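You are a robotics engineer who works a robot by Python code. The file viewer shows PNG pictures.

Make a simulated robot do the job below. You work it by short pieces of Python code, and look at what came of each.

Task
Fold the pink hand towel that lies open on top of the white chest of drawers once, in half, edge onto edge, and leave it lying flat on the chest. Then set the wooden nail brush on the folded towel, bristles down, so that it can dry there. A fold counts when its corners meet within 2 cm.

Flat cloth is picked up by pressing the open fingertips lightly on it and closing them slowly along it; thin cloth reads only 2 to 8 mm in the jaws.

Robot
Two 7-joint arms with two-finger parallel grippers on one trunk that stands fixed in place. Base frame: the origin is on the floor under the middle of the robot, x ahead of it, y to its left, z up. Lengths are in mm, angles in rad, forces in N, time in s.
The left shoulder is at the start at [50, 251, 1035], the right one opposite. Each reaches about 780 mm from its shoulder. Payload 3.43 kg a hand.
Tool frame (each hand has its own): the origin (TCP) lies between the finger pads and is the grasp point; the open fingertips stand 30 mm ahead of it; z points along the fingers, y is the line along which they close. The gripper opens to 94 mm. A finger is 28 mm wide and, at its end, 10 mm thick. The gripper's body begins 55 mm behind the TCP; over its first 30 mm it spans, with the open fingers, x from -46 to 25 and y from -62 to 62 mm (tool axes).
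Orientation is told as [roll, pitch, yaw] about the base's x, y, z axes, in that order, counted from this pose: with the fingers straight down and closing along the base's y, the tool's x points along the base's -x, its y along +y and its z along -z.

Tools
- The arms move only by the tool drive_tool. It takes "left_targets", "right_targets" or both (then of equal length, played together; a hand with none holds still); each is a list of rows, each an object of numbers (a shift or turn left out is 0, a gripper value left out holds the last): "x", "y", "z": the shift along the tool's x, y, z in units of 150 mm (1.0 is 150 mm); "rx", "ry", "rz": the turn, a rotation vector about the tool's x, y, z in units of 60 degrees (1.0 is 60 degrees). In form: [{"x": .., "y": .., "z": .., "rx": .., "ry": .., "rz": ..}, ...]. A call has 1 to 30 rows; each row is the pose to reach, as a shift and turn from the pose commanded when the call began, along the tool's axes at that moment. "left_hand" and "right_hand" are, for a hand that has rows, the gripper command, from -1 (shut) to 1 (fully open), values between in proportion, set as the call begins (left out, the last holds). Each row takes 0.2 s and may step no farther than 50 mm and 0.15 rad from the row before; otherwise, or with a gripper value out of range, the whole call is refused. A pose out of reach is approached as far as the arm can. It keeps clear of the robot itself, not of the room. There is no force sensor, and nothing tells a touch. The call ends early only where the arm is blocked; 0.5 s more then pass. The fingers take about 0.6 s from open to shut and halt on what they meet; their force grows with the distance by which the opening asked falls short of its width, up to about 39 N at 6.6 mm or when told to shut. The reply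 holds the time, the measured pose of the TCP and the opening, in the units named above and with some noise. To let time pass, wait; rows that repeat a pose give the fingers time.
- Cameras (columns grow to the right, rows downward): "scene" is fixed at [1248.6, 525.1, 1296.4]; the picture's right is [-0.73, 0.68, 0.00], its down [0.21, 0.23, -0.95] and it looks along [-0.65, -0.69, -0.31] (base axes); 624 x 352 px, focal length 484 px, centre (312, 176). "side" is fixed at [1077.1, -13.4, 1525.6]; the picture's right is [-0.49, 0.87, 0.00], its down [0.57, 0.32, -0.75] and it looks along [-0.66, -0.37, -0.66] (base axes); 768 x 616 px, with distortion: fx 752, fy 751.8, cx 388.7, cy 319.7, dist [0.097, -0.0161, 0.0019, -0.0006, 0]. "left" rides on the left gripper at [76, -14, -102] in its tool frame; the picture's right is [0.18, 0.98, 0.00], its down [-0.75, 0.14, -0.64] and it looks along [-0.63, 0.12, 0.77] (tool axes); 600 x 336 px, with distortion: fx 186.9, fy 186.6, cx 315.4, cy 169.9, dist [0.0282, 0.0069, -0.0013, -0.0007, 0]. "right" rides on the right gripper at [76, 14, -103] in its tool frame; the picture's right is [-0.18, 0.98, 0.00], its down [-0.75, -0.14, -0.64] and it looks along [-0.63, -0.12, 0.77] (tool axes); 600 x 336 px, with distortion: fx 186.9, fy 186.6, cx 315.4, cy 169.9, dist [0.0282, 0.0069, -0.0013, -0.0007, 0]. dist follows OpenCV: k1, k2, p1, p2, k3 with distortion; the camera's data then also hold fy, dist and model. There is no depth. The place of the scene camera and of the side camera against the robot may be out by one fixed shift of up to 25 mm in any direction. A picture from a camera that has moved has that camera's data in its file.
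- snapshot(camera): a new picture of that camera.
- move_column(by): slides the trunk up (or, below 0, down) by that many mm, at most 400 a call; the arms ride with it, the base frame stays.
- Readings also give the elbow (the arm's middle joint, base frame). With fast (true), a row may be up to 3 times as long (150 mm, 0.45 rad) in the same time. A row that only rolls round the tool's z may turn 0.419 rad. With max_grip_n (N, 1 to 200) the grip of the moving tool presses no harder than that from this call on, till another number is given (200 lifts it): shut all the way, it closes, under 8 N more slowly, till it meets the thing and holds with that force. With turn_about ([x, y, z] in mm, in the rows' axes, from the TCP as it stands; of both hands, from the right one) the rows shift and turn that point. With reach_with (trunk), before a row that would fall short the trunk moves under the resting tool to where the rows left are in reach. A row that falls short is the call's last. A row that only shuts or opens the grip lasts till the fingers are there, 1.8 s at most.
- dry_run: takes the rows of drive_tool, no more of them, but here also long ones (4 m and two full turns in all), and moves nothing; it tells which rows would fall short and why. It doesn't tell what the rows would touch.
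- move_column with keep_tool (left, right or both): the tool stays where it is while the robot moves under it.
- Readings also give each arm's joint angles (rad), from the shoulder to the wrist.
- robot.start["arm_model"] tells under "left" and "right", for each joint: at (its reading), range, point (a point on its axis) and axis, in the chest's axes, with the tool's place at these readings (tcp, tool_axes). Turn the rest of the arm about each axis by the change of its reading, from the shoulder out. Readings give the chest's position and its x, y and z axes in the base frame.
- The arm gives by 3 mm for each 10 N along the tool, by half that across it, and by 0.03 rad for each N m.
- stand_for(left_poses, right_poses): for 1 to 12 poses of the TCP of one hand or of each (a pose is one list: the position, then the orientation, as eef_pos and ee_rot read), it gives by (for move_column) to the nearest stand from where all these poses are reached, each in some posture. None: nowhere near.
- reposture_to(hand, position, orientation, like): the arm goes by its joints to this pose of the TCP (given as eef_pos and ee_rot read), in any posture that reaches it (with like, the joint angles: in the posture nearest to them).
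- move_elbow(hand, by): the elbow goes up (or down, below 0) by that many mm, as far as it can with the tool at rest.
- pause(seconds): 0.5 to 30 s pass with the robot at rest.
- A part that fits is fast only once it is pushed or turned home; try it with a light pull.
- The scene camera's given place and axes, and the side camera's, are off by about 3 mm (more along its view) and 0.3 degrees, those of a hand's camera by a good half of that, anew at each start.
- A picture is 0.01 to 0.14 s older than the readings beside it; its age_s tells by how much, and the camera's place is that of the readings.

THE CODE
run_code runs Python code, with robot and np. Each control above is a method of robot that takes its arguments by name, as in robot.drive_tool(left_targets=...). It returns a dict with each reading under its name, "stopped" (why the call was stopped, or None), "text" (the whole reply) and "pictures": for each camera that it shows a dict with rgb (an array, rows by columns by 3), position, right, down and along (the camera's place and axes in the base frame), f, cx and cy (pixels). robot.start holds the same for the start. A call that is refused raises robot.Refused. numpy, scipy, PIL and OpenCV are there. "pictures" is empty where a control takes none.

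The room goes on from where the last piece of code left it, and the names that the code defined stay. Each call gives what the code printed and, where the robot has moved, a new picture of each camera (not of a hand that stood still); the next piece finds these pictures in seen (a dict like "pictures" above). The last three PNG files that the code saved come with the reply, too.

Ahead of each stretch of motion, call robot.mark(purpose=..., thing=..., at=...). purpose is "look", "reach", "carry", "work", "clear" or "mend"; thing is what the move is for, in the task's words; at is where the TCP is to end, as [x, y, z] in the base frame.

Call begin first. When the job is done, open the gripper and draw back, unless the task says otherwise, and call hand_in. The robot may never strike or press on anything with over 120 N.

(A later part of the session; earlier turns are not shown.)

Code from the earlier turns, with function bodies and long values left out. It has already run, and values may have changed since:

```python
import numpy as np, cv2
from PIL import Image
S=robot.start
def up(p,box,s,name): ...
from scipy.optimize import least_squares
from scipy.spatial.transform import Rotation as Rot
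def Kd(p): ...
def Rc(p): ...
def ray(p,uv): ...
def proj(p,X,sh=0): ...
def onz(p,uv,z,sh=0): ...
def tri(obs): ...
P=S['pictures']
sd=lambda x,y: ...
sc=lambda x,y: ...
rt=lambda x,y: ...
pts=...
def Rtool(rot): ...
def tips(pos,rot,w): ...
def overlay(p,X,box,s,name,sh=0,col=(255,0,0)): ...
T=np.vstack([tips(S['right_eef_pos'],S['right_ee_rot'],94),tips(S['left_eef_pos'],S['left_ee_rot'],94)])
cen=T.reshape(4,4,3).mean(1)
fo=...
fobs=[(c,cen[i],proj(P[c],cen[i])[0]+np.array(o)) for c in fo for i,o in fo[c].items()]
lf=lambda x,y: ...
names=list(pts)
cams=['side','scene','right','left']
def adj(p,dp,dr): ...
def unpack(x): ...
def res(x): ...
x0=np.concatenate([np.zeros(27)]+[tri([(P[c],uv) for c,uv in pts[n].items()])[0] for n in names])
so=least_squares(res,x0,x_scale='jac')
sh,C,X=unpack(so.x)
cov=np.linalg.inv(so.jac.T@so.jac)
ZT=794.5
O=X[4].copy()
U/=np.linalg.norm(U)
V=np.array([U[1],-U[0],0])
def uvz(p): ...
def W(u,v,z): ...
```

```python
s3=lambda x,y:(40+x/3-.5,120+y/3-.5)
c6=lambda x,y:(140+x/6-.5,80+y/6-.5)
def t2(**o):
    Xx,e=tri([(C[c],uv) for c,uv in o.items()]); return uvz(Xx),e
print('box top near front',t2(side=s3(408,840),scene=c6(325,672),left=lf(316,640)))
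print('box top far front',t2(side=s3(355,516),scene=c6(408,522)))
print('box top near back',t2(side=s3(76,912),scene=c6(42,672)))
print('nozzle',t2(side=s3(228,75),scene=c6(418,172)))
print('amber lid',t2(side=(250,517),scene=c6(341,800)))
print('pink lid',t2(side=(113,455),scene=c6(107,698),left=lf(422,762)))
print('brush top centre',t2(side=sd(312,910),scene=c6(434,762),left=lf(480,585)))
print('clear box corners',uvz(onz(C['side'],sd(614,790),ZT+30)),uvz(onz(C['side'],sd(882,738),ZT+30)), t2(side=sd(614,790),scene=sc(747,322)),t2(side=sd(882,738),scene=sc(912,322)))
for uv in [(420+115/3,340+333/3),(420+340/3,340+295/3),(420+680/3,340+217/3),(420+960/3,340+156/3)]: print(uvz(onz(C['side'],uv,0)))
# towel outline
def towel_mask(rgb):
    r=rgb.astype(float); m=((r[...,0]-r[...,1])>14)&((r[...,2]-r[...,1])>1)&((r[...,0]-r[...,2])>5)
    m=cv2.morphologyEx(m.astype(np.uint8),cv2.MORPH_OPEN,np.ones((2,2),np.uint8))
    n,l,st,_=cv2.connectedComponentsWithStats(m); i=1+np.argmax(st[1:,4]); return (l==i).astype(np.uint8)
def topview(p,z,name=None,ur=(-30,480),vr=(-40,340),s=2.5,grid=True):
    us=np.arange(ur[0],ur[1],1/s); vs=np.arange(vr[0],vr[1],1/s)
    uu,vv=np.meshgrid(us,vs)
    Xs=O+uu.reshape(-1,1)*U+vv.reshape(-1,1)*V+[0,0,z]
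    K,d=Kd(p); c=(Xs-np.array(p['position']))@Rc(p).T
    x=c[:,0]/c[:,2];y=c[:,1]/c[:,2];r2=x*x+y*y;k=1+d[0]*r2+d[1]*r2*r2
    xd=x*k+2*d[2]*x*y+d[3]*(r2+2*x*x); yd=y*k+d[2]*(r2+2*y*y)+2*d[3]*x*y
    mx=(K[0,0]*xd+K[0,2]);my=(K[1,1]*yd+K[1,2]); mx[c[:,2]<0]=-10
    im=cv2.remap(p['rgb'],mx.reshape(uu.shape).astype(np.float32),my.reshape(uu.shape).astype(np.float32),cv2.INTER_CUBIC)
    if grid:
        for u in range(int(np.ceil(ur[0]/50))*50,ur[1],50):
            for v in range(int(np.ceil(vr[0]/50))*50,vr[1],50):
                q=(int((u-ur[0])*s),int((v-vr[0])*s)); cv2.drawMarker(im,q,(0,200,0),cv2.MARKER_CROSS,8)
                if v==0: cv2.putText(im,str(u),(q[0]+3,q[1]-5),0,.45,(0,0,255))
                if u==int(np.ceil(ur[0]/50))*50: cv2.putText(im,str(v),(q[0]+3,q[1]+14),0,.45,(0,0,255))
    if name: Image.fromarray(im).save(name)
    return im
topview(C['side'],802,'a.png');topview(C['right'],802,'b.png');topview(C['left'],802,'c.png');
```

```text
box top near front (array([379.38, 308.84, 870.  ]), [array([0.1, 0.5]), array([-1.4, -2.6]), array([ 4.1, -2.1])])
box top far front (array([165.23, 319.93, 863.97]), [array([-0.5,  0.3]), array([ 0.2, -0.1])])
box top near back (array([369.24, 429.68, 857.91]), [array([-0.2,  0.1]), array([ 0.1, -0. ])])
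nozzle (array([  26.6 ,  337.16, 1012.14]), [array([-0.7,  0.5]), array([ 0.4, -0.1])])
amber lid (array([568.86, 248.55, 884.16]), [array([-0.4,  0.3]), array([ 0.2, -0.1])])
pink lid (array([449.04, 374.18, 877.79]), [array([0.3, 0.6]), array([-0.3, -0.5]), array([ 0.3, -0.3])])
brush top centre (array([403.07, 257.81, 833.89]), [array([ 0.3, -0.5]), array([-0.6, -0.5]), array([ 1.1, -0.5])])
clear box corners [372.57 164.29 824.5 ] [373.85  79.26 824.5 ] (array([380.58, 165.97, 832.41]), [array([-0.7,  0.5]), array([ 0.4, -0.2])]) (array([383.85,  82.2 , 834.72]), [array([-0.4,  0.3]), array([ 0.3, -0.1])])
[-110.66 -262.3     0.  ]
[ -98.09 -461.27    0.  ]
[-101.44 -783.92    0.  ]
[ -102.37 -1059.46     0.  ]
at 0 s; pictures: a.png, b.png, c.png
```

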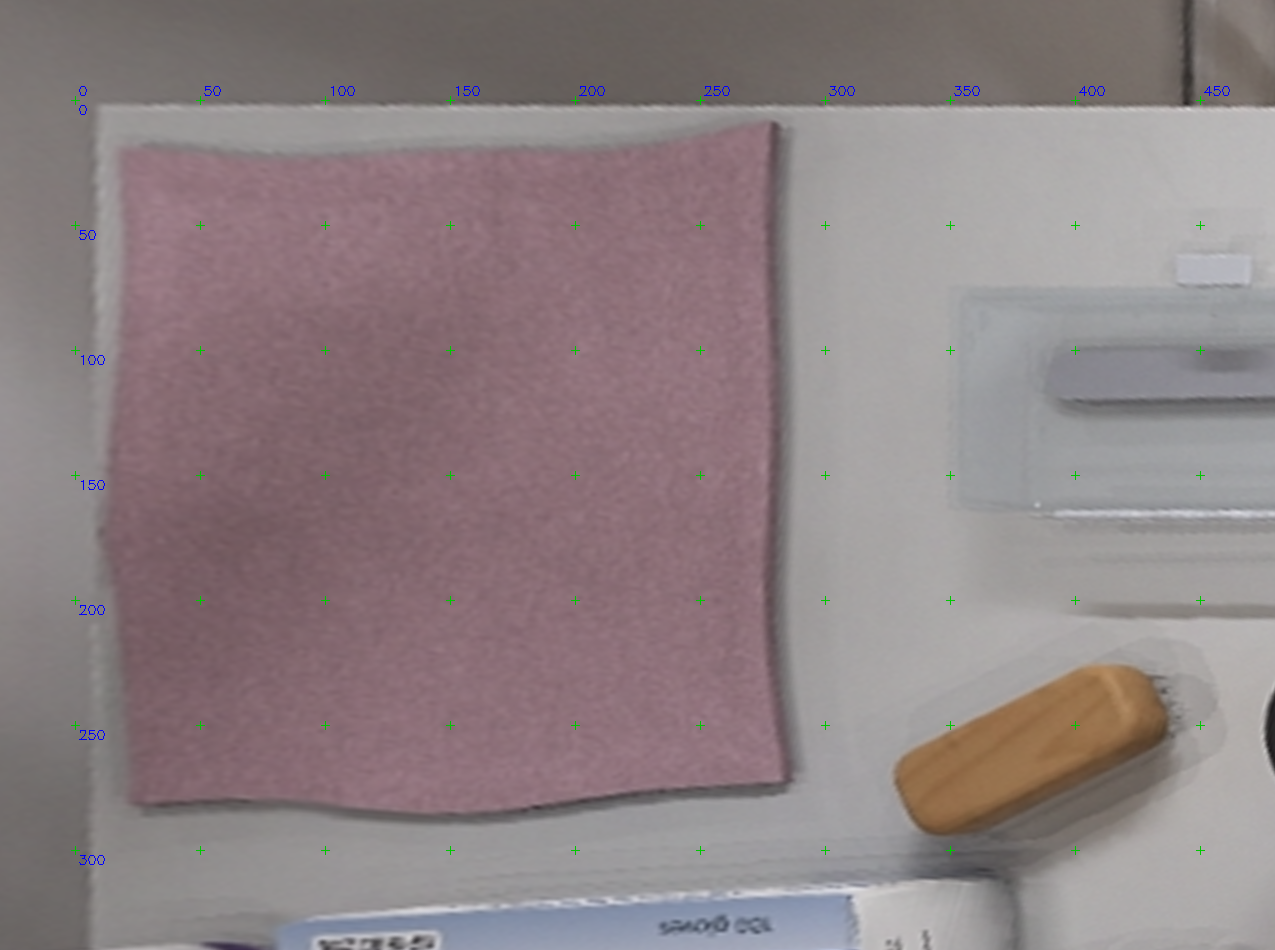

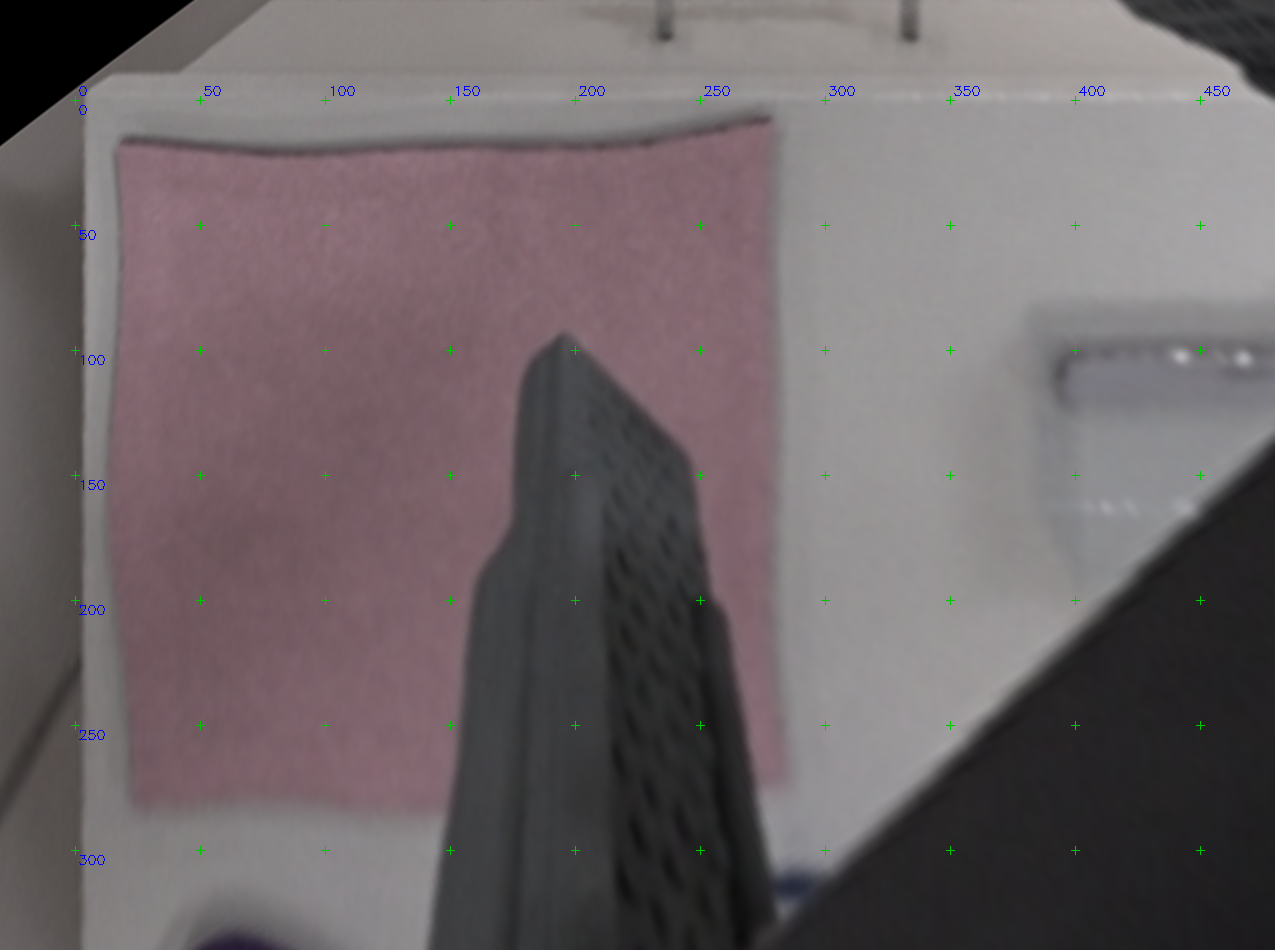

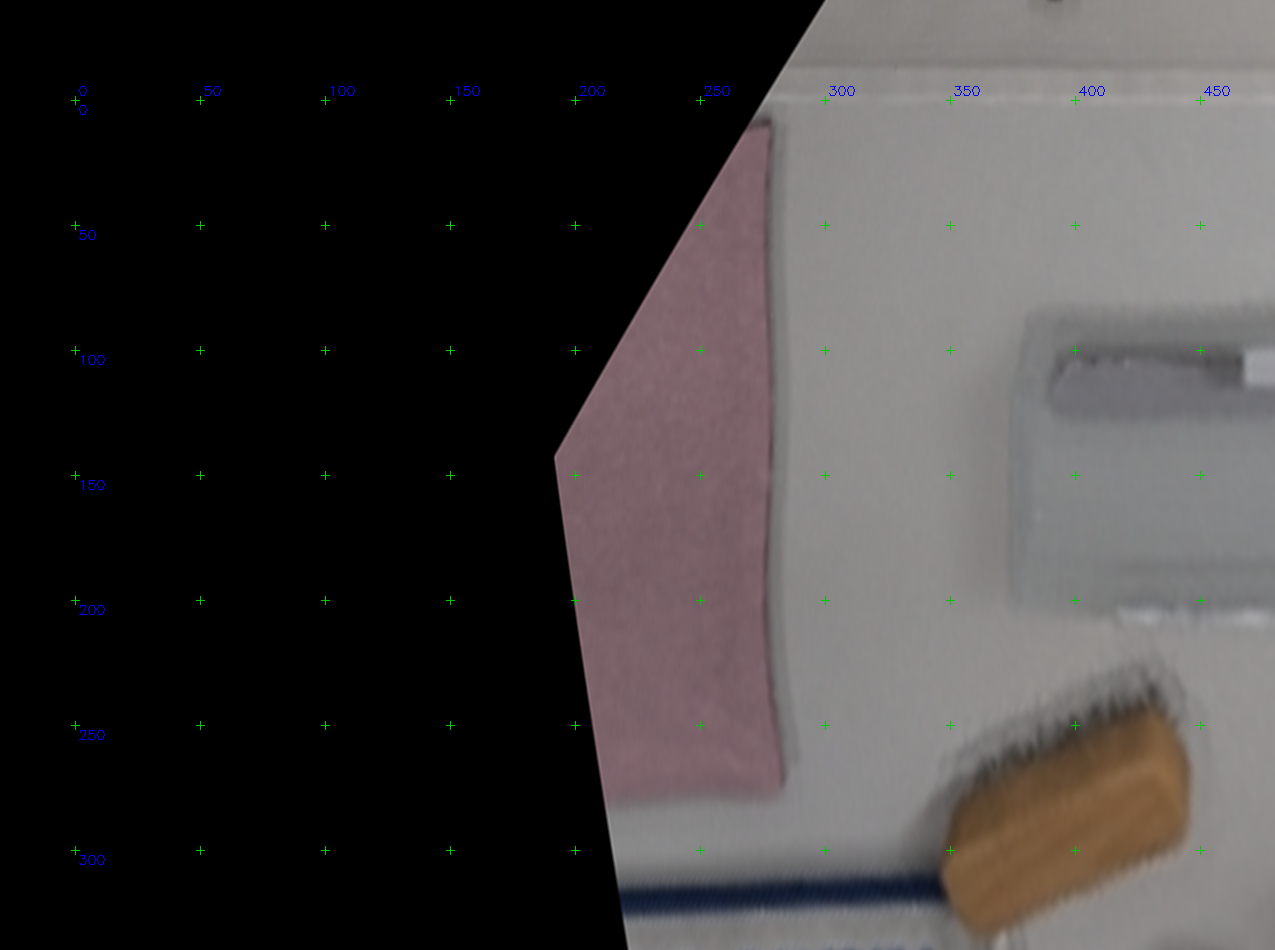

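```python
from scipy.spatial.transform import Slerp
from scipy.interpolate import CubicSpline, PchipInterpolator
YAW=np.arctan2(U[1],U[0])-np.pi/2
R0=Rtool([0,0,YAW])
print(R0)
def Rtilt(deg,base=None):   # +deg: hand body leans to +u, fingers point to -u
    ax=np.cross([0,0,1],U)
    return Rot.from_rotvec(ax*np.radians(deg)).as_matrix()@(R0 if base is None else base)
cmd={'p':np.array([308.2,-348.6,1039.8]),'R':Rtool([0,0,-0.001])}
def rows_of(poses):
    out=[]
    for p,R in poses:
        d=cmd['R'].T@(np.array(p)-cmd['p'])/150
        r=Rot.from_matrix(cmd['R'].T@R).as_rotvec()/(np.pi/3)
        out.append(dict(x=float(d[0]),y=float(d[1]),z=float(d[2]),rx=float(r[0]),ry=float(r[1]),rz=float(r[2])))
    return out
def eul(R): return Rot.from_matrix(R@np.diag([-1.,1,-1])).as_euler('xyz')
def g(w): return float(np.clip(2*w/94-1,-1,1))
last=None
def go(poses,w=None,**k):
    global last
    a=dict(right_targets=rows_of(poses),**k)
    if w is not None: a['right_hand']=g(w)
    r=robot.drive_tool(**a); last=r
    if r['stopped']: print('STOPPED',r['stopped'],r['text'])
    cmd['p']=np.array(poses[-1][0],float);cmd['R']=poses[-1][1]
    e=Rot.from_matrix(Rtool(r['right_ee_rot'])@cmd['R'].T).as_rotvec()
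    print('t',r['clock'],'tcp',uvz(r['right_eef_pos']),'err',uvz(r['right_eef_pos'])-uvz(cmd['p']),'rot err',np.degrees(e),'w',r['right_gripper_width'],'elbow',uvz(r['right_elbow']),'chest z',r['chest position'][2])
    return r
def path(way,n,ease=True):
    Ps=np.array([cmd['p']]+[w[0] for w in way]); Rs=Rot.from_matrix([cmd['R']]+[w[1] for w in way])
    d=np.linalg.norm(np.diff(Ps,axis=0),axis=1)+150*(Rs[:-1].inv()*Rs[1:]).magnitude()+1e-6
    t=np.r_[0,np.cumsum(d)];t/=t[-1]
    f=PchipInterpolator(t,Ps);sl=Slerp(t,Rs)
    s=np.arange(1,n+1)/n
    if ease: s=.4*s+.6*(.5-.5*np.cos(np.pi*s))
    s=np.clip(s,0,1)
    ps=[(f(x),sl(x).as_matrix()) for x in s]
    pp=np.array([cmd['p']]+[p for p,_ in ps]);rr=Rot.from_matrix([cmd['R']]+[r for _,r in ps])
    print('max step',np.linalg.norm(np.diff(pp,axis=0),axis=1).max().round(1),(rr[:-1].inv()*rr[1:]).magnitude().max().round(3))
    return ps
key=[(W(42,150,880),R0),(W(42,150,826),R0),(W(140,146,950),R0),(W(260,142,850),R0),(W(290,142,850),Rtilt(40))]
print(robot.dry_run(right_targets=rows_of(key))['text'])
```

```text
[[-0.71  0.7   0.  ]
 [ 0.7   0.71  0.  ]
 [ 0.    0.   -1.  ]]
every row is in reach
at 0 s; pictures: scene, side
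```

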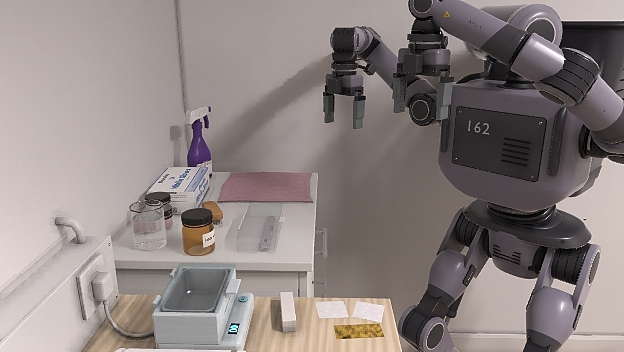

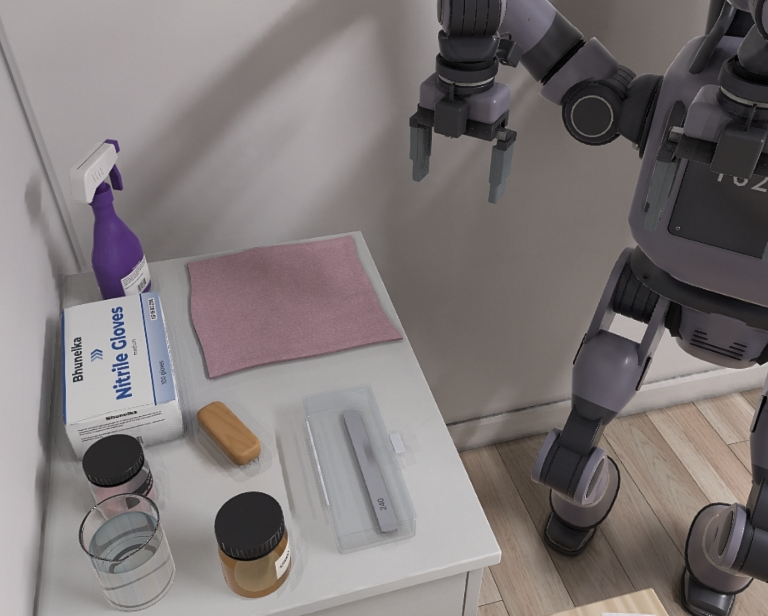

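```python
AM=S['arm_model']['right']
def fk(q,chest=np.array([0.3,0.1,1035.0])):
    Rr=np.eye(3);t=np.zeros(3);pts_=[];ax=[]
    for i in range(7):
        p=Rr@np.array(AM['point'][i])+t;a=Rr@np.array(AM['axis'][i]);a=a/np.linalg.norm(a)
        pts_.append(p+chest);ax.append(a)
        Ri=Rot.from_rotvec(a*(q[i]-AM['at'][i])).as_matrix()
        Rr=Ri@Rr;t=Ri@(t-p)+p
    return Rr@np.array(AM['tcp'])+t+chest,Rr@np.array(AM['tool_axes']).T,np.array(pts_),np.array(ax)
def ik(q,p,R):
    q=np.array(q,float)
    for _ in range(40):
        t,Rr,ps,ax=fk(q)
        e=np.r_[(p-t)/1000,Rot.from_matrix(R@Rr.T).as_rotvec()*.3]
        J=np.vstack([np.cross(ax,(t-ps)/1000).T,ax.T*.3])
        q+=J.T@np.linalg.solve(J@J.T+1e-5*np.eye(6),e)
    return q
q=np.array(S['right_joint angles'])
for p,R in path([(W(120,80,950),Rtool([0,0,YAW*.7])),(W(42,150,870),R0),(W(42,150,826),R0)],14):
    q=ik(q,p,R);t,Rr,ps,ax=fk(q);print(uvz(t),'elbow',uvz(ps[3]),q)
```

```text
max step 40.7 0.089
[ 237.28  -61.56 1036.18] elbow [ -37.72 -146.48 1203.86] [ 0.07  2.15  0.29  2.04  2.25 -1.6   0.58]
[ 227.16  -47.18 1030.54] elbow [ -43.53 -144.26 1195.35] [ 0.1   2.12  0.24  2.02  2.21 -1.62  0.58]
[ 214.15  -29.33 1022.54] elbow [ -50.28 -141.68 1184.52] [ 0.12  2.08  0.18  1.99  2.16 -1.63  0.59]
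[ 198.48   -8.75 1011.96] elbow [ -57.38 -138.98 1171.82] [ 0.16  2.04  0.1   1.95  2.1  -1.64  0.59]
[180.49  13.65 998.78] elbow [ -64.17 -136.46 1158.1 ] [ 0.2   1.99  0.01  1.9   2.04 -1.65  0.6 ]
[160.63  36.93 983.3 ] elbow [ -69.98 -134.35 1144.73] [ 0.25  1.95 -0.08  1.84  1.97 -1.64  0.59]
[139.46  60.1  966.12] elbow [ -74.2  -132.68 1133.39] [ 0.29  1.91 -0.18  1.77  1.92 -1.63  0.59]
[117.59  82.36 948.06] elbow [ -76.51 -130.89 1124.61] [ 0.32  1.89 -0.28  1.69  1.88 -1.6   0.58]
[ 90.85 107.18 930.02] elbow [ -77.09 -127.57 1115.59] [ 0.33  1.86 -0.35  1.58  1.85 -1.57  0.53]
[ 64.74 130.32 911.12] elbow [ -75.7  -121.87 1104.29] [ 0.31  1.82 -0.38  1.45  1.81 -1.54  0.48]
[ 47.52 145.26 890.87] elbow [ -73.94 -116.37 1092.29] [ 0.29  1.78 -0.39  1.37  1.79 -1.52  0.46]
[ 42.   150.   870.12] elbow [ -73.2  -113.59 1084.24] [ 0.28  1.75 -0.42  1.34  1.78 -1.47  0.48]
[ 42.   150.   846.39] elbow [ -72.76 -111.69 1077.43] [ 0.27  1.73 -0.48  1.35  1.77 -1.41  0.48]
[ 42. 150. 826.] elbow [ -71.95 -109.61 1070.31] [ 0.26  1.71 -0.51  1.35  1.76 -1.37  0.48]
at 0 s; pictures: none, as the robot has not moved
```

```python
def ik_el(q,p,R,eu):
    def f(q):
        t,Rr,ps,ax=fk(q)
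        return np.r_[t-p,Rot.from_matrix(R@Rr.T).as_rotvec()*300,(uvz(ps[3])[0]-eu)*.3]
    return least_squares(f,q).x
pre=W(42,150,875)
for eu in(-60,-40,-20,0,20,40):
    qq=ik_el(q,pre,R0,eu);t,Rr,ps,ax=fk(qq);print(eu,uvz(t),uvz(ps[3]),qq)
qpre=ik_el(q,pre,R0,-5)
q0=np.array(S['right_joint angles'])
for s in np.linspace(0,1,9):
    t,Rr,ps,ax=fk(q0+(qpre-q0)*s);print(uvz(t),'el',uvz(ps[3]),Rr[:,2])
print('fold')
qq=qpre
for p,R in [(W(42,150,826),R0),(W(60,150,880),R0),(W(100,150,930),R0),(W(140,146,950),R0),(W(200,146,920),R0),(W(260,142,850),R0),(W(280,142,850),Rtilt(20)),(W(290,142,850),Rtilt(40))]:
    qq=ik(qq,p,R);t,Rr,ps,ax=fk(qq);print(uvz(t),'el',uvz(ps[3]),qq)
```

```text
-60 [ 42. 150. 875.] [ -60.   -113.75 1123.02] [ 0.05  1.89 -0.38  1.34  1.97 -1.34  0.43]
-40 [ 42. 150. 875.] [ -40.   -111.92 1154.48] [-0.09  2.02 -0.43  1.34  2.16 -1.22  0.36]
-20 [ 42. 150. 875.] [ -20.   -109.43 1175.4 ] [-0.19  2.12 -0.48  1.34  2.33 -1.13  0.29]
0 [ 42. 150. 875.] [  -0.   -106.57 1190.48] [-0.27  2.2  -0.53  1.34  2.48 -1.07  0.21]
20 [ 42. 150. 875.] [  20.   -103.44 1201.45] [-0.35  2.27 -0.58  1.34  2.63 -1.02  0.13]
40 [ 42. 150. 875.] [  40.   -100.11 1209.14] [-0.41  2.33 -0.64  1.34  2.78 -0.98  0.04]
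[ 244.45  -71.35 1040.36] el [ -33.47 -148.21 1209.8 ] [ 0.  0. -1.]
[ 244.34  -43.5  1022.47] el [ -28.96 -142.15 1207.82] [-0.02  0.08 -1.  ]
[ 238.19  -13.5  1001.78] el [ -24.72 -136.33 1205.48] [-0.03  0.14 -0.99]
[225.01  17.6  978.82] el [ -20.77 -130.77 1202.85] [-0.03  0.18 -0.98]
[204.06  48.62 954.54] el [ -17.1  -125.49 1199.98] [-0.02  0.19 -0.98]
[174.96  78.36 930.26] el [ -13.7  -120.5  1196.92] [-0.    0.18 -0.98]
[137.77 105.73 907.64] el [ -10.56 -115.8  1193.72] [ 0.01  0.14 -0.99]
[ 93.07 129.82 888.58] el [  -7.67 -111.41 1190.45] [ 0.01  0.08 -1.  ]
[ 42. 150. 875.] el [  -5.   -107.31 1187.14] [ 0.  0. -1.]
fold
[ 42. 150. 826.] el [  -5.82  -93.23 1163.93] [-0.36  2.11 -0.48  1.35  2.41 -0.98  0.25]
[ 60. 150. 880.] el [   3.21 -105.53 1191.72] [-0.28  2.2  -0.47  1.36  2.45 -1.08  0.27]
[100. 150. 930.] el [  24.1  -111.94 1214.68] [-0.3   2.3  -0.38  1.35  2.5  -1.18  0.33]
[140. 146. 950.] el [  45.01 -112.55 1226.41] [-0.34  2.37 -0.29  1.35  2.54 -1.21  0.39]
[200. 146. 920.] el [  82.39  -94.23 1218.58] [-0.52  2.43 -0.16  1.36  2.58 -1.13  0.5 ]
[260. 142. 850.] el [ 130.19  -68.46 1188.95] [-0.78  2.49 -0.02  1.34  2.61 -0.97  0.59]
[280. 142. 850.] el [ 216.84  -72.98 1172.41] [-0.97  2.74 -0.03  1.16  2.59 -1.19  0.71]
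[290. 142. 850.] el [ 278.48  -79.43 1123.77] [-1.19  2.92 -0.08  0.9   2.55 -1.47  0.73]
at 0 s; pictures: none, as the robot has not moved
```

```python
pre=W(44,149,890)
qpre=ik_el(qpre,pre,R0,-20); print(qpre)
robot.mark(purpose='reach',thing='pink hand towel, middle of its far edge',at=[float(x) for x in W(44,149,828)])
r=robot.reposture_to(hand='right',position=[float(x) for x in pre],orientation=[float(x) for x in eul(R0)],like=[float(x) for x in qpre])
print(r['text']); last=r
cmd['p']=pre.copy();cmd['R']=R0.copy()
print(uvz(r['right_eef_pos']),uvz(r['right_elbow']))
```

```text
[-0.16  2.14 -0.48  1.34  2.33 -1.16  0.29]
clock: 1.9
left_eef_pos: [401.0, -48.0, 1121.0]
left_ee_rot: [0.0, 0.0, 0.001]
left_gripper_width: 94.1
left_joint angles: [2.079, -0.138, -1.283, 0.97, 1.899, -2.009, 1.257]
left_elbow: [303.7, 191.4, 1182.8]
right_eef_pos: [324.5, -646.3, 889.4]
right_ee_rot: [0.001, 0.003, -0.783]
right_gripper_width: 94.1
right_joint angles: [-0.126, 2.086, -0.442, 1.339, 2.251, -1.208, 0.333]
right_elbow: [84.2, -514.3, 1170.8]
trunk travel left (down, up): [-250.0, 182.0]
chest position: [0.3, 0.1, 1033.2]
chest axes: [[1.0, -0.0001, -0.0001], [0.0001, 1.0, 0.0], [0.0001, 0.0, 1.0]]
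[ 44.16 148.96 889.4 ] [ -30.92 -114.73 1170.8 ]
at 2 s; pictures: scene, right, side
```

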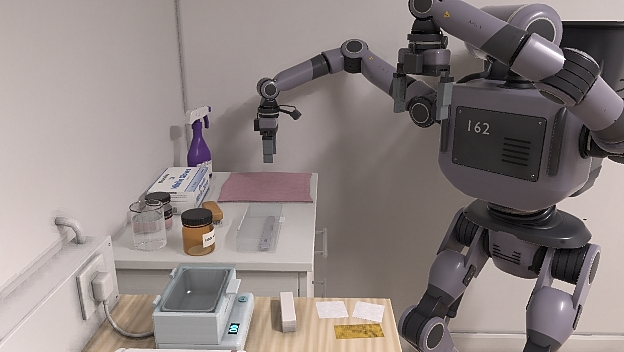

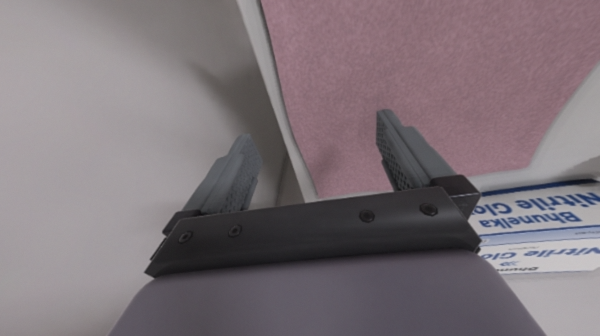

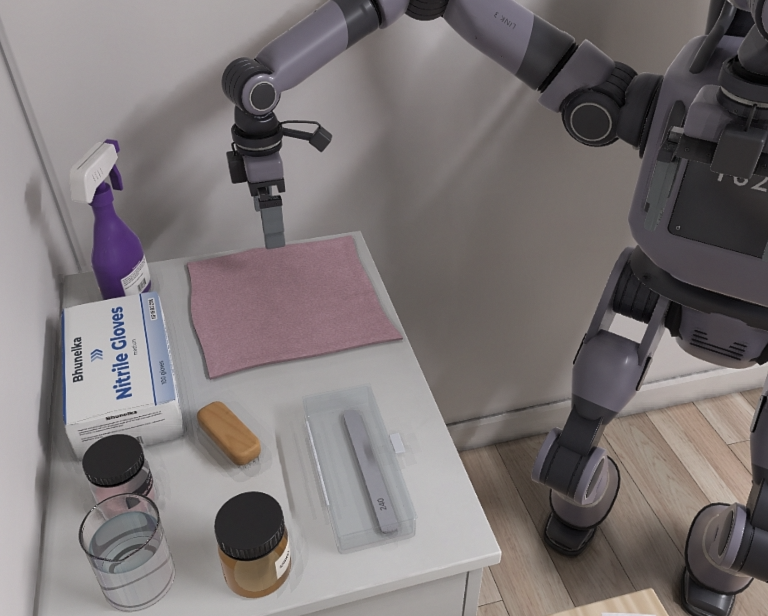

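```python
P1=dict(seen)
# hand-camera correction, expressed in the tool frame
Rt0=Rtool(S['right_ee_rot']); dpt=Rt0.T@so.x[15:18]; drt=Rt0.T@so.x[18:21]
def hc(p,r=None):
    Rt=Rtool((r or last)['right_ee_rot']); return adj(p,Rt@dpt,Rt@drt)
def fc(p,c):
    q=dict(C[c]);q['rgb']=p['rgb'];return q
h1=hc(P1['right'])
topview(h1,802,'a.png',ur=(-30,330),vr=(-20,320),s=3)
up(P1['right'],(220,0,600,230),3,'b.png')
T1=tips(last['right_eef_pos'],last['right_ee_rot'],94)
overlay(fc(P1['side'],'side'),T1,(220,170,340,290),8,'c.png')
```

```text
at 2 s; pictures: a.png, b.png, c.png
```

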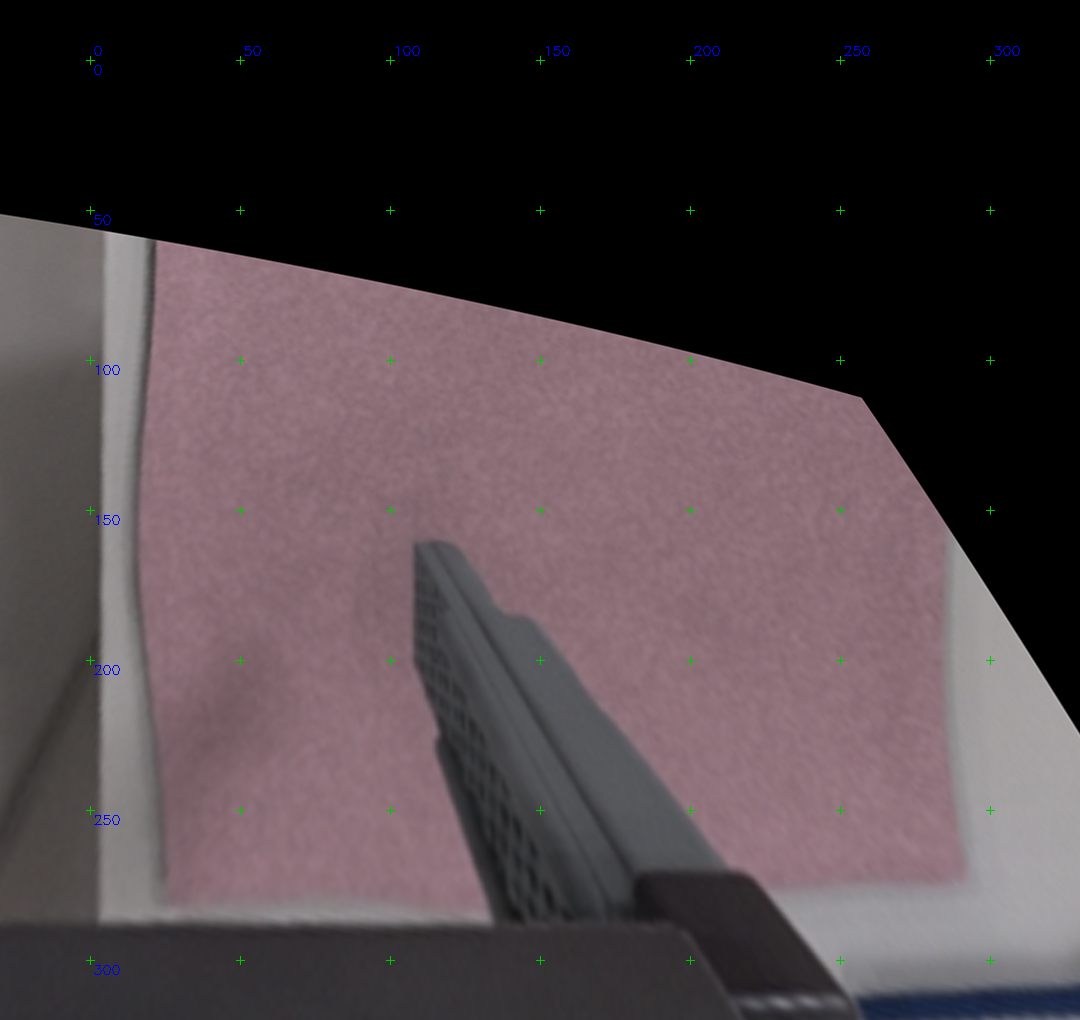

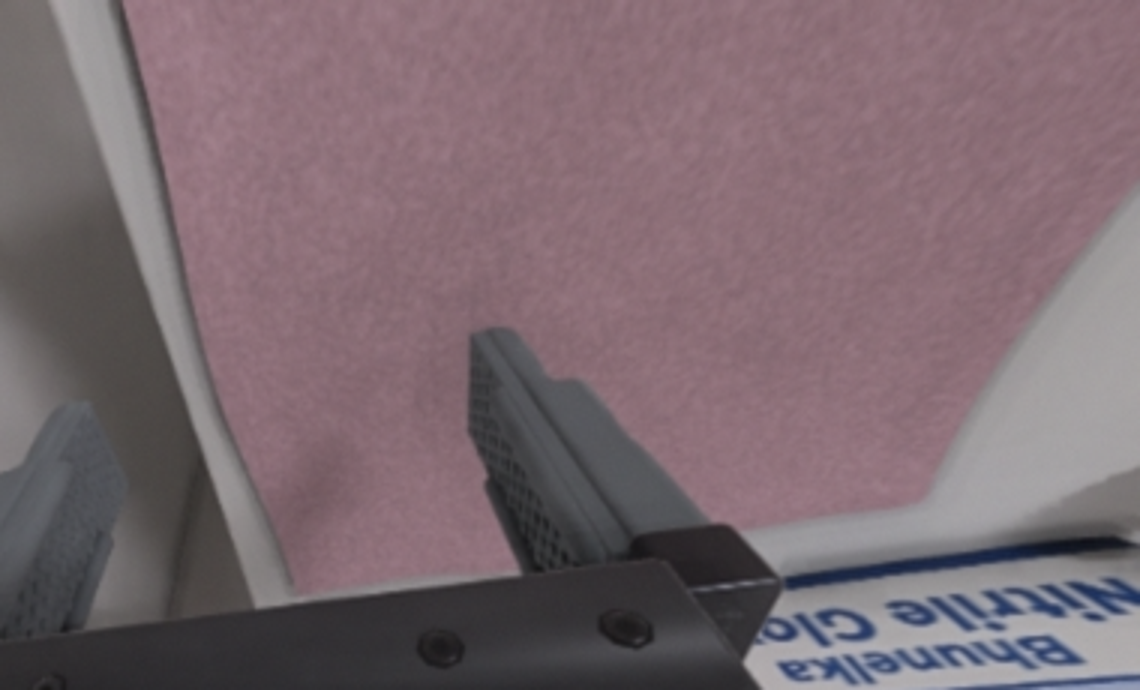

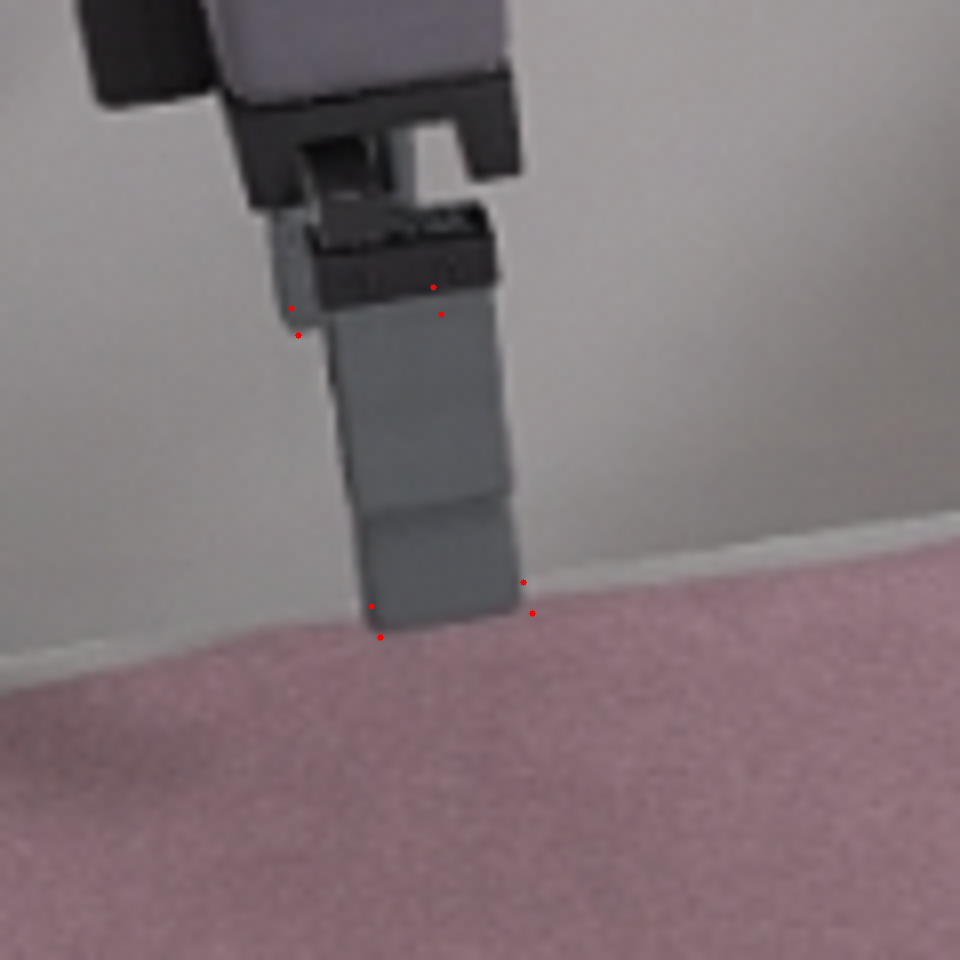

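```python
b3=lambda x,y:(220+x/3-.5,y/3-.5)
obs2={'D(far back)':b3(297,593),'C(near back)':b3(927,504)}
r1=last
Rt1=Rtool(r1['right_ee_rot'])
cen1=T1.reshape(2,4,3).mean(1)
f1=[('side',cen1[1],proj(C['side'],cen1[1])[0]+np.array([-9/8,-3/8]))]
def res2(x):
    r=[res(x)]; sh_,C_,X_=unpack(x)
    h=adj(P1['right'],Rt1@Rt0.T@x[15:18],Rt1@Rt0.T@x[18:21])
    for n,uv in obs2.items(): r.append((proj(h,X_[names.index(n)])[0]-uv)/.8)
    for c,Xf,uv in f1: r.append((proj(C_[c],Xf)[0]-uv)/0.6)
    return np.concatenate(r)
so2=least_squares(res2,so.x,x_scale='jac')
sh2,C2,X2=unpack(so2.x)
print(sh2,so2.cost); print(so2.x[3:27].reshape(4,6)*[1,1,1,57.3,57.3,57.3])
for n,x in zip(names,X2): print(n,uvz(x))
print(res2(so2.x)[-6:])
cov=np.linalg.inv(so2.jac.T@so2.jac); print(np.sqrt(np.diag(cov))[27:].reshape(-1,3))
```

```text
[-12.72  -3.64 -17.5 ] 15.66869888081362
[[-0.58  0.59 -0.12  0.01 -0.2   0.26]
 [ 0.23 -0.69 -0.37  0.1   0.05  0.11]
 [ 2.8   1.49 -2.74  0.16 -0.06  0.12]
 [ 0.94  0.05  0.76  0.06 -0.21 -0.11]]
A(far front) [ 21.06  17.99 803.62]
B(near front) [280.19   8.41 804.33]
C(near back) [286.6  269.59 806.32]
D(far back) [ 26.85 279.33 803.9 ]
chest corner [  4.37   0.17 796.97]
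chest corner near [616.    -0.35 796.6 ]
[ 0.15  0.55 -0.66 -0.54  0.35  0.35]
[[1.27 1.47 1.49]
 [1.15 1.06 1.32]
 [1.27 1.21 1.24]
 [1.26 1.63 1.46]
 [1.28 1.48 1.42]
 [1.66 1.04 1.41]]
at 2 s; pictures: none, as the robot has not moved
```

```python
C=C2; ZT=796.5
dpt=Rt0.T@so2.x[15:18]; drt=Rt0.T@so2.x[18:21]
h1=hc(P1['right'])
for uv in [b3(172,200),b3(190,290),b3(205,350)]: print('edge',uvz(onz(h1,uv,803)))
r=go(path([(W(47,149,836),R0)],6),w=40)
h=hc(robot.snapshot(camera='right')['pictures']['right'])
up(h,(200,40,440,220),5,'a.png')
up(robot.snapshot(camera='scene')['pictures']['scene'],(210,130,330,210),8,'b.png')
```

```text
edge [ 20.98 104.34 803.  ]
edge [ 18.44 129.8  803.  ]
edge [ 17.47 150.19 803.  ]
max step 11.7 0.0
t 3.6 tcp [ 47.28 147.56 837.2 ] err [ 0.28 -1.44  1.2 ] rot err [ 0.12  0.12 -0.13] w 40.0 elbow [ -30.79 -100.09 1148.8 ] chest z 1032.9
at 4 s; pictures: scene, right, side, a.png, b.png
```

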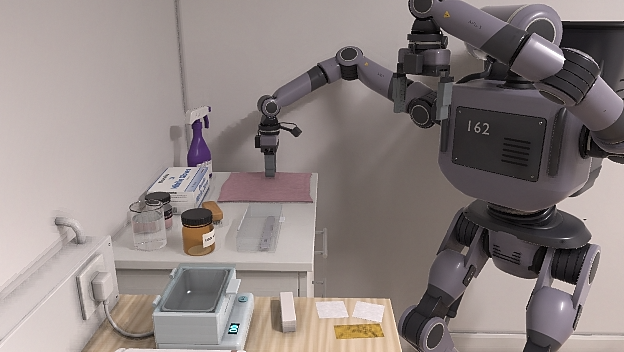

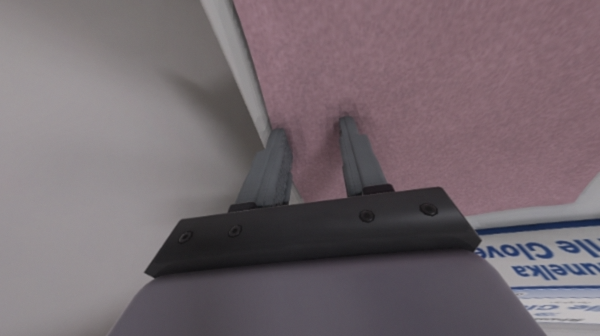

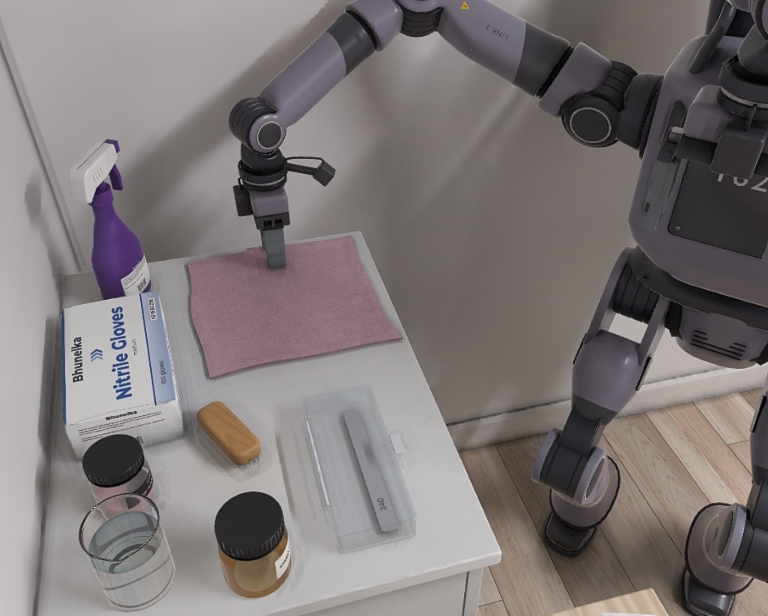

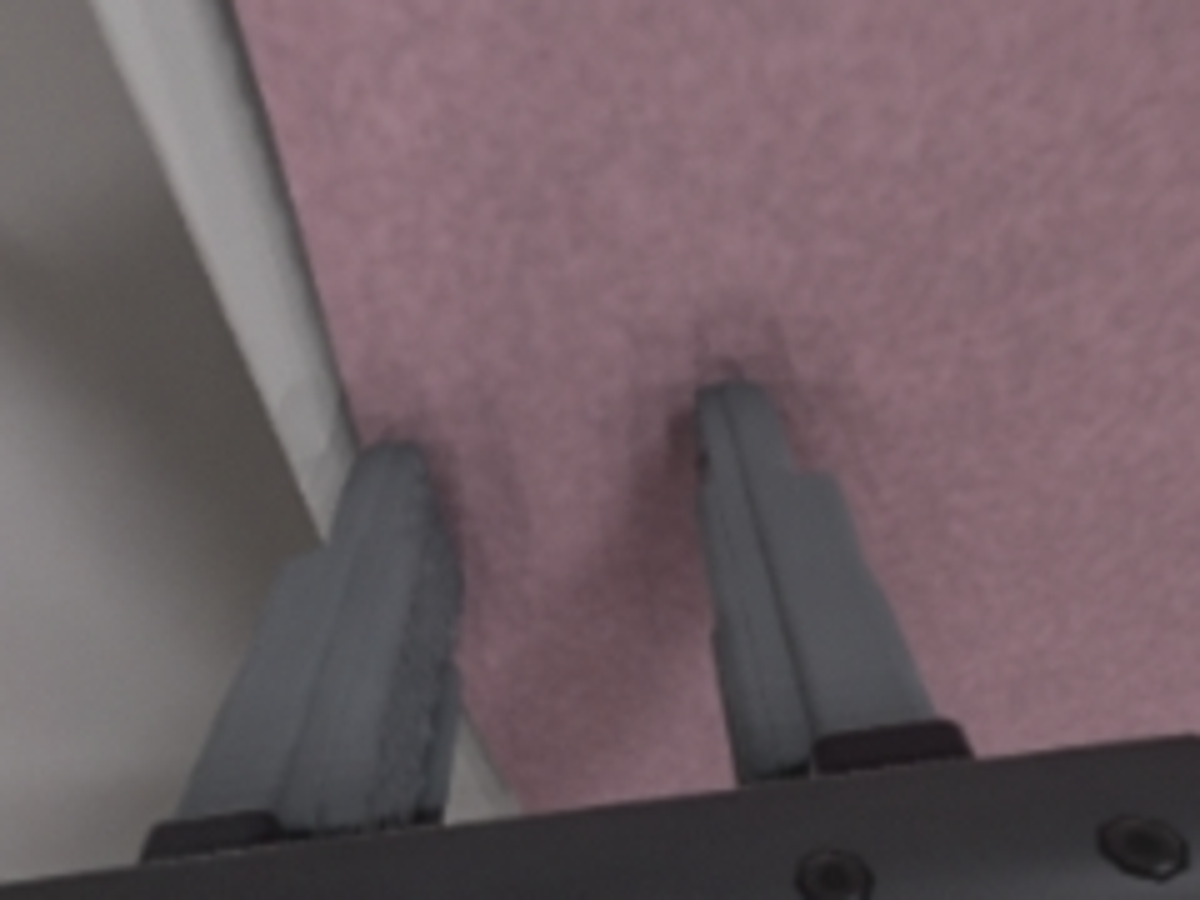

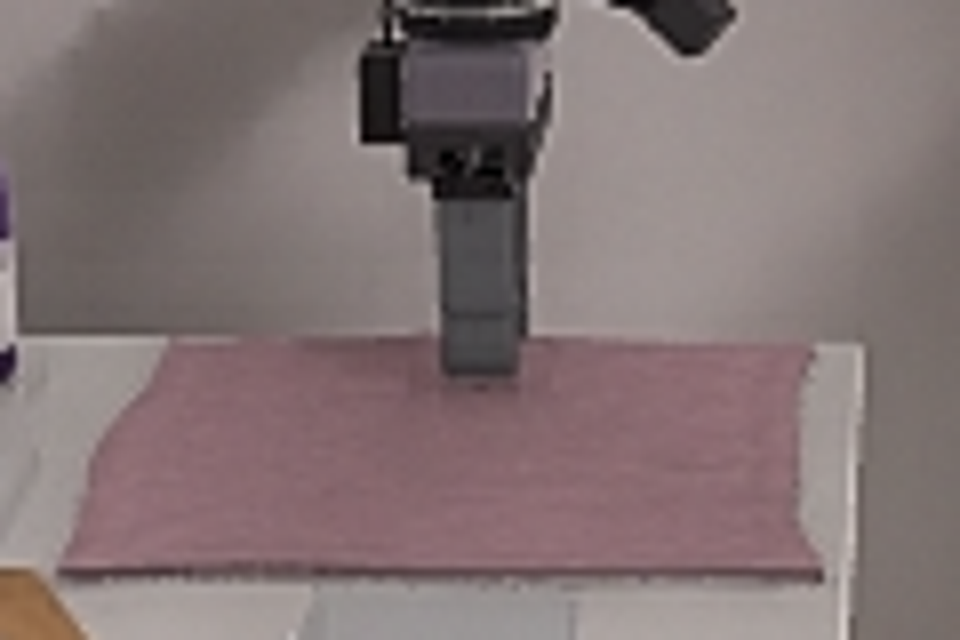

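```python
r=go([(W(47,149.5,831),R0),(W(47,149.5,827),R0)])
h=hc(robot.snapshot(camera='right')['pictures']['right'])
up(h,(200,40,440,220),5,'a.png')
```

```text
t 4.4 tcp [ 46.91 149.75 833.4 ] err [-0.09  0.25  6.4 ] rot err [-0.08  0.08 -0.13] w 40.0 elbow [ -31.08  -98.11 1143.1 ] chest z 1035.4
at 4 s; pictures: scene, right, side, a.png
```

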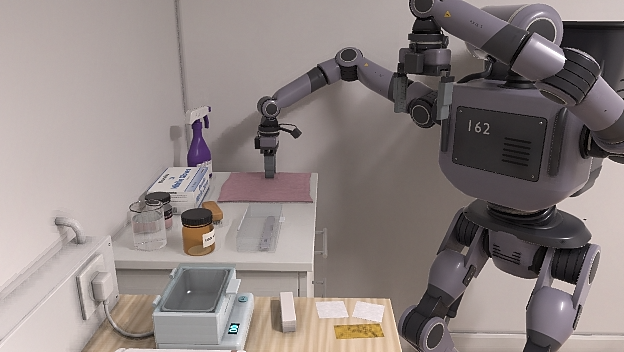

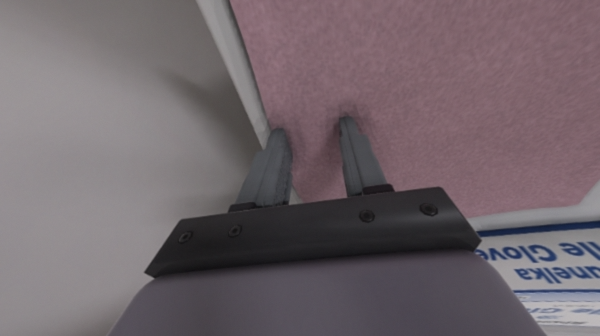

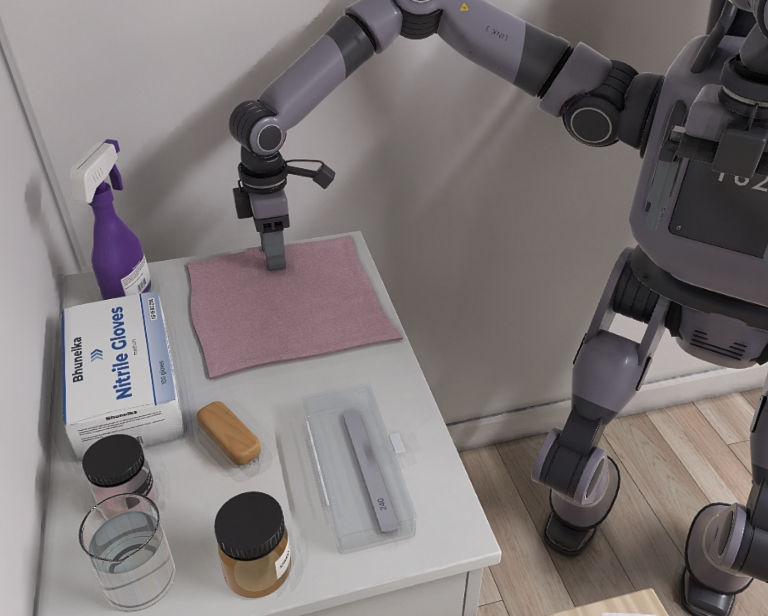

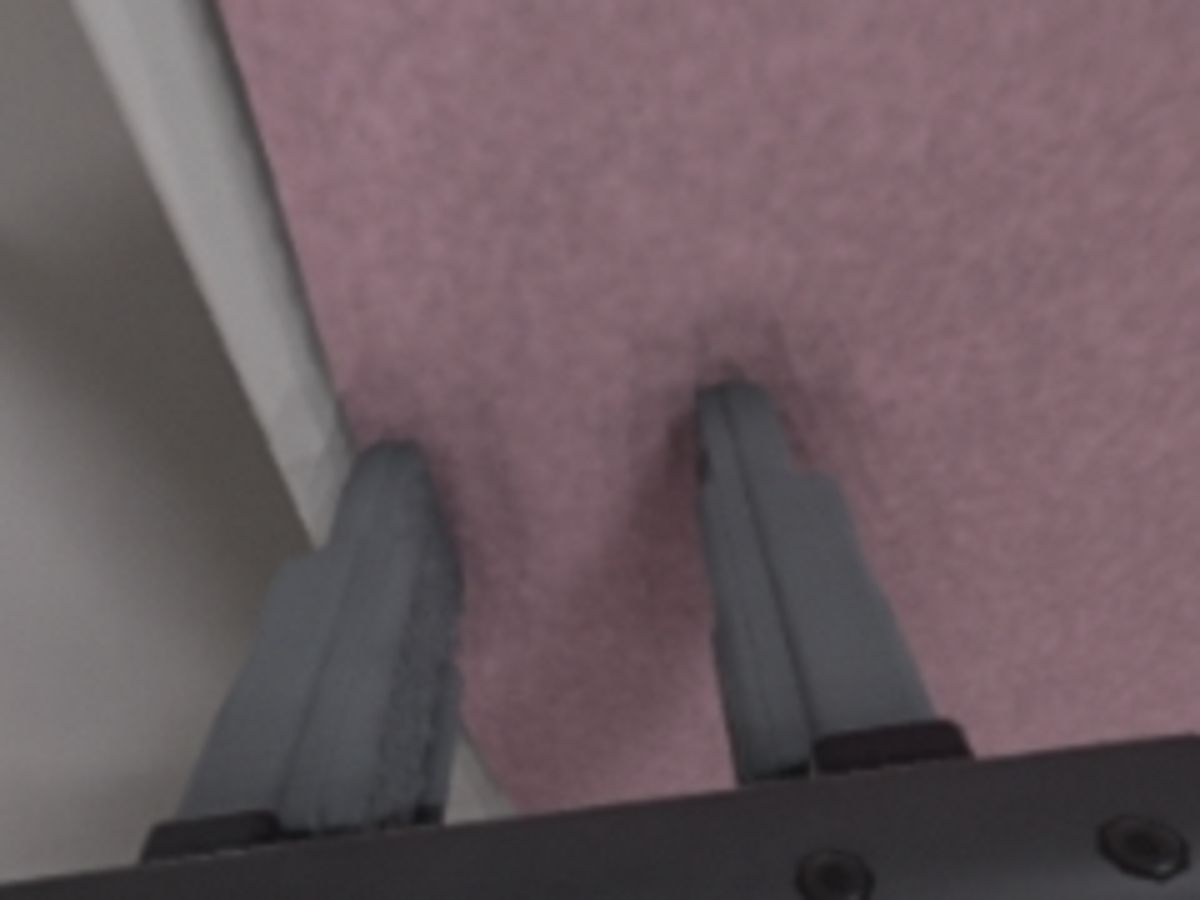

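```python
robot.mark(purpose='work',thing='pink hand towel: pinch its far edge',at=[float(x) for x in W(47,149.5,833)])
pp=(W(47,149.5,830),R0)
r=go([pp],w=32)
r=go([pp],w=24)
h=hc(robot.snapshot(camera='right')['pictures']['right'])
up(h,(200,40,440,220),5,'a.png')
up(robot.snapshot(camera='side')['pictures']['side'],(170,200,420,390),4,'b.png')
```

```text
t 5.5 tcp [ 47.12 150.39 832.5 ] err [0.12 0.89 2.5 ] rot err [-0.16 -0.   -0.08] w 28.3 elbow [ -29.24  -98.39 1147.9 ] chest z 1035.2
t 6.0 tcp [ 47.26 150.53 832.5 ] err [0.26 1.03 2.5 ] rot err [-0.36 -0.2  -0.08] w 22.4 elbow [ -31.85 -100.88 1144.8 ] chest z 1035.2
at 6 s; pictures: scene, right, side, a.png, b.png
```

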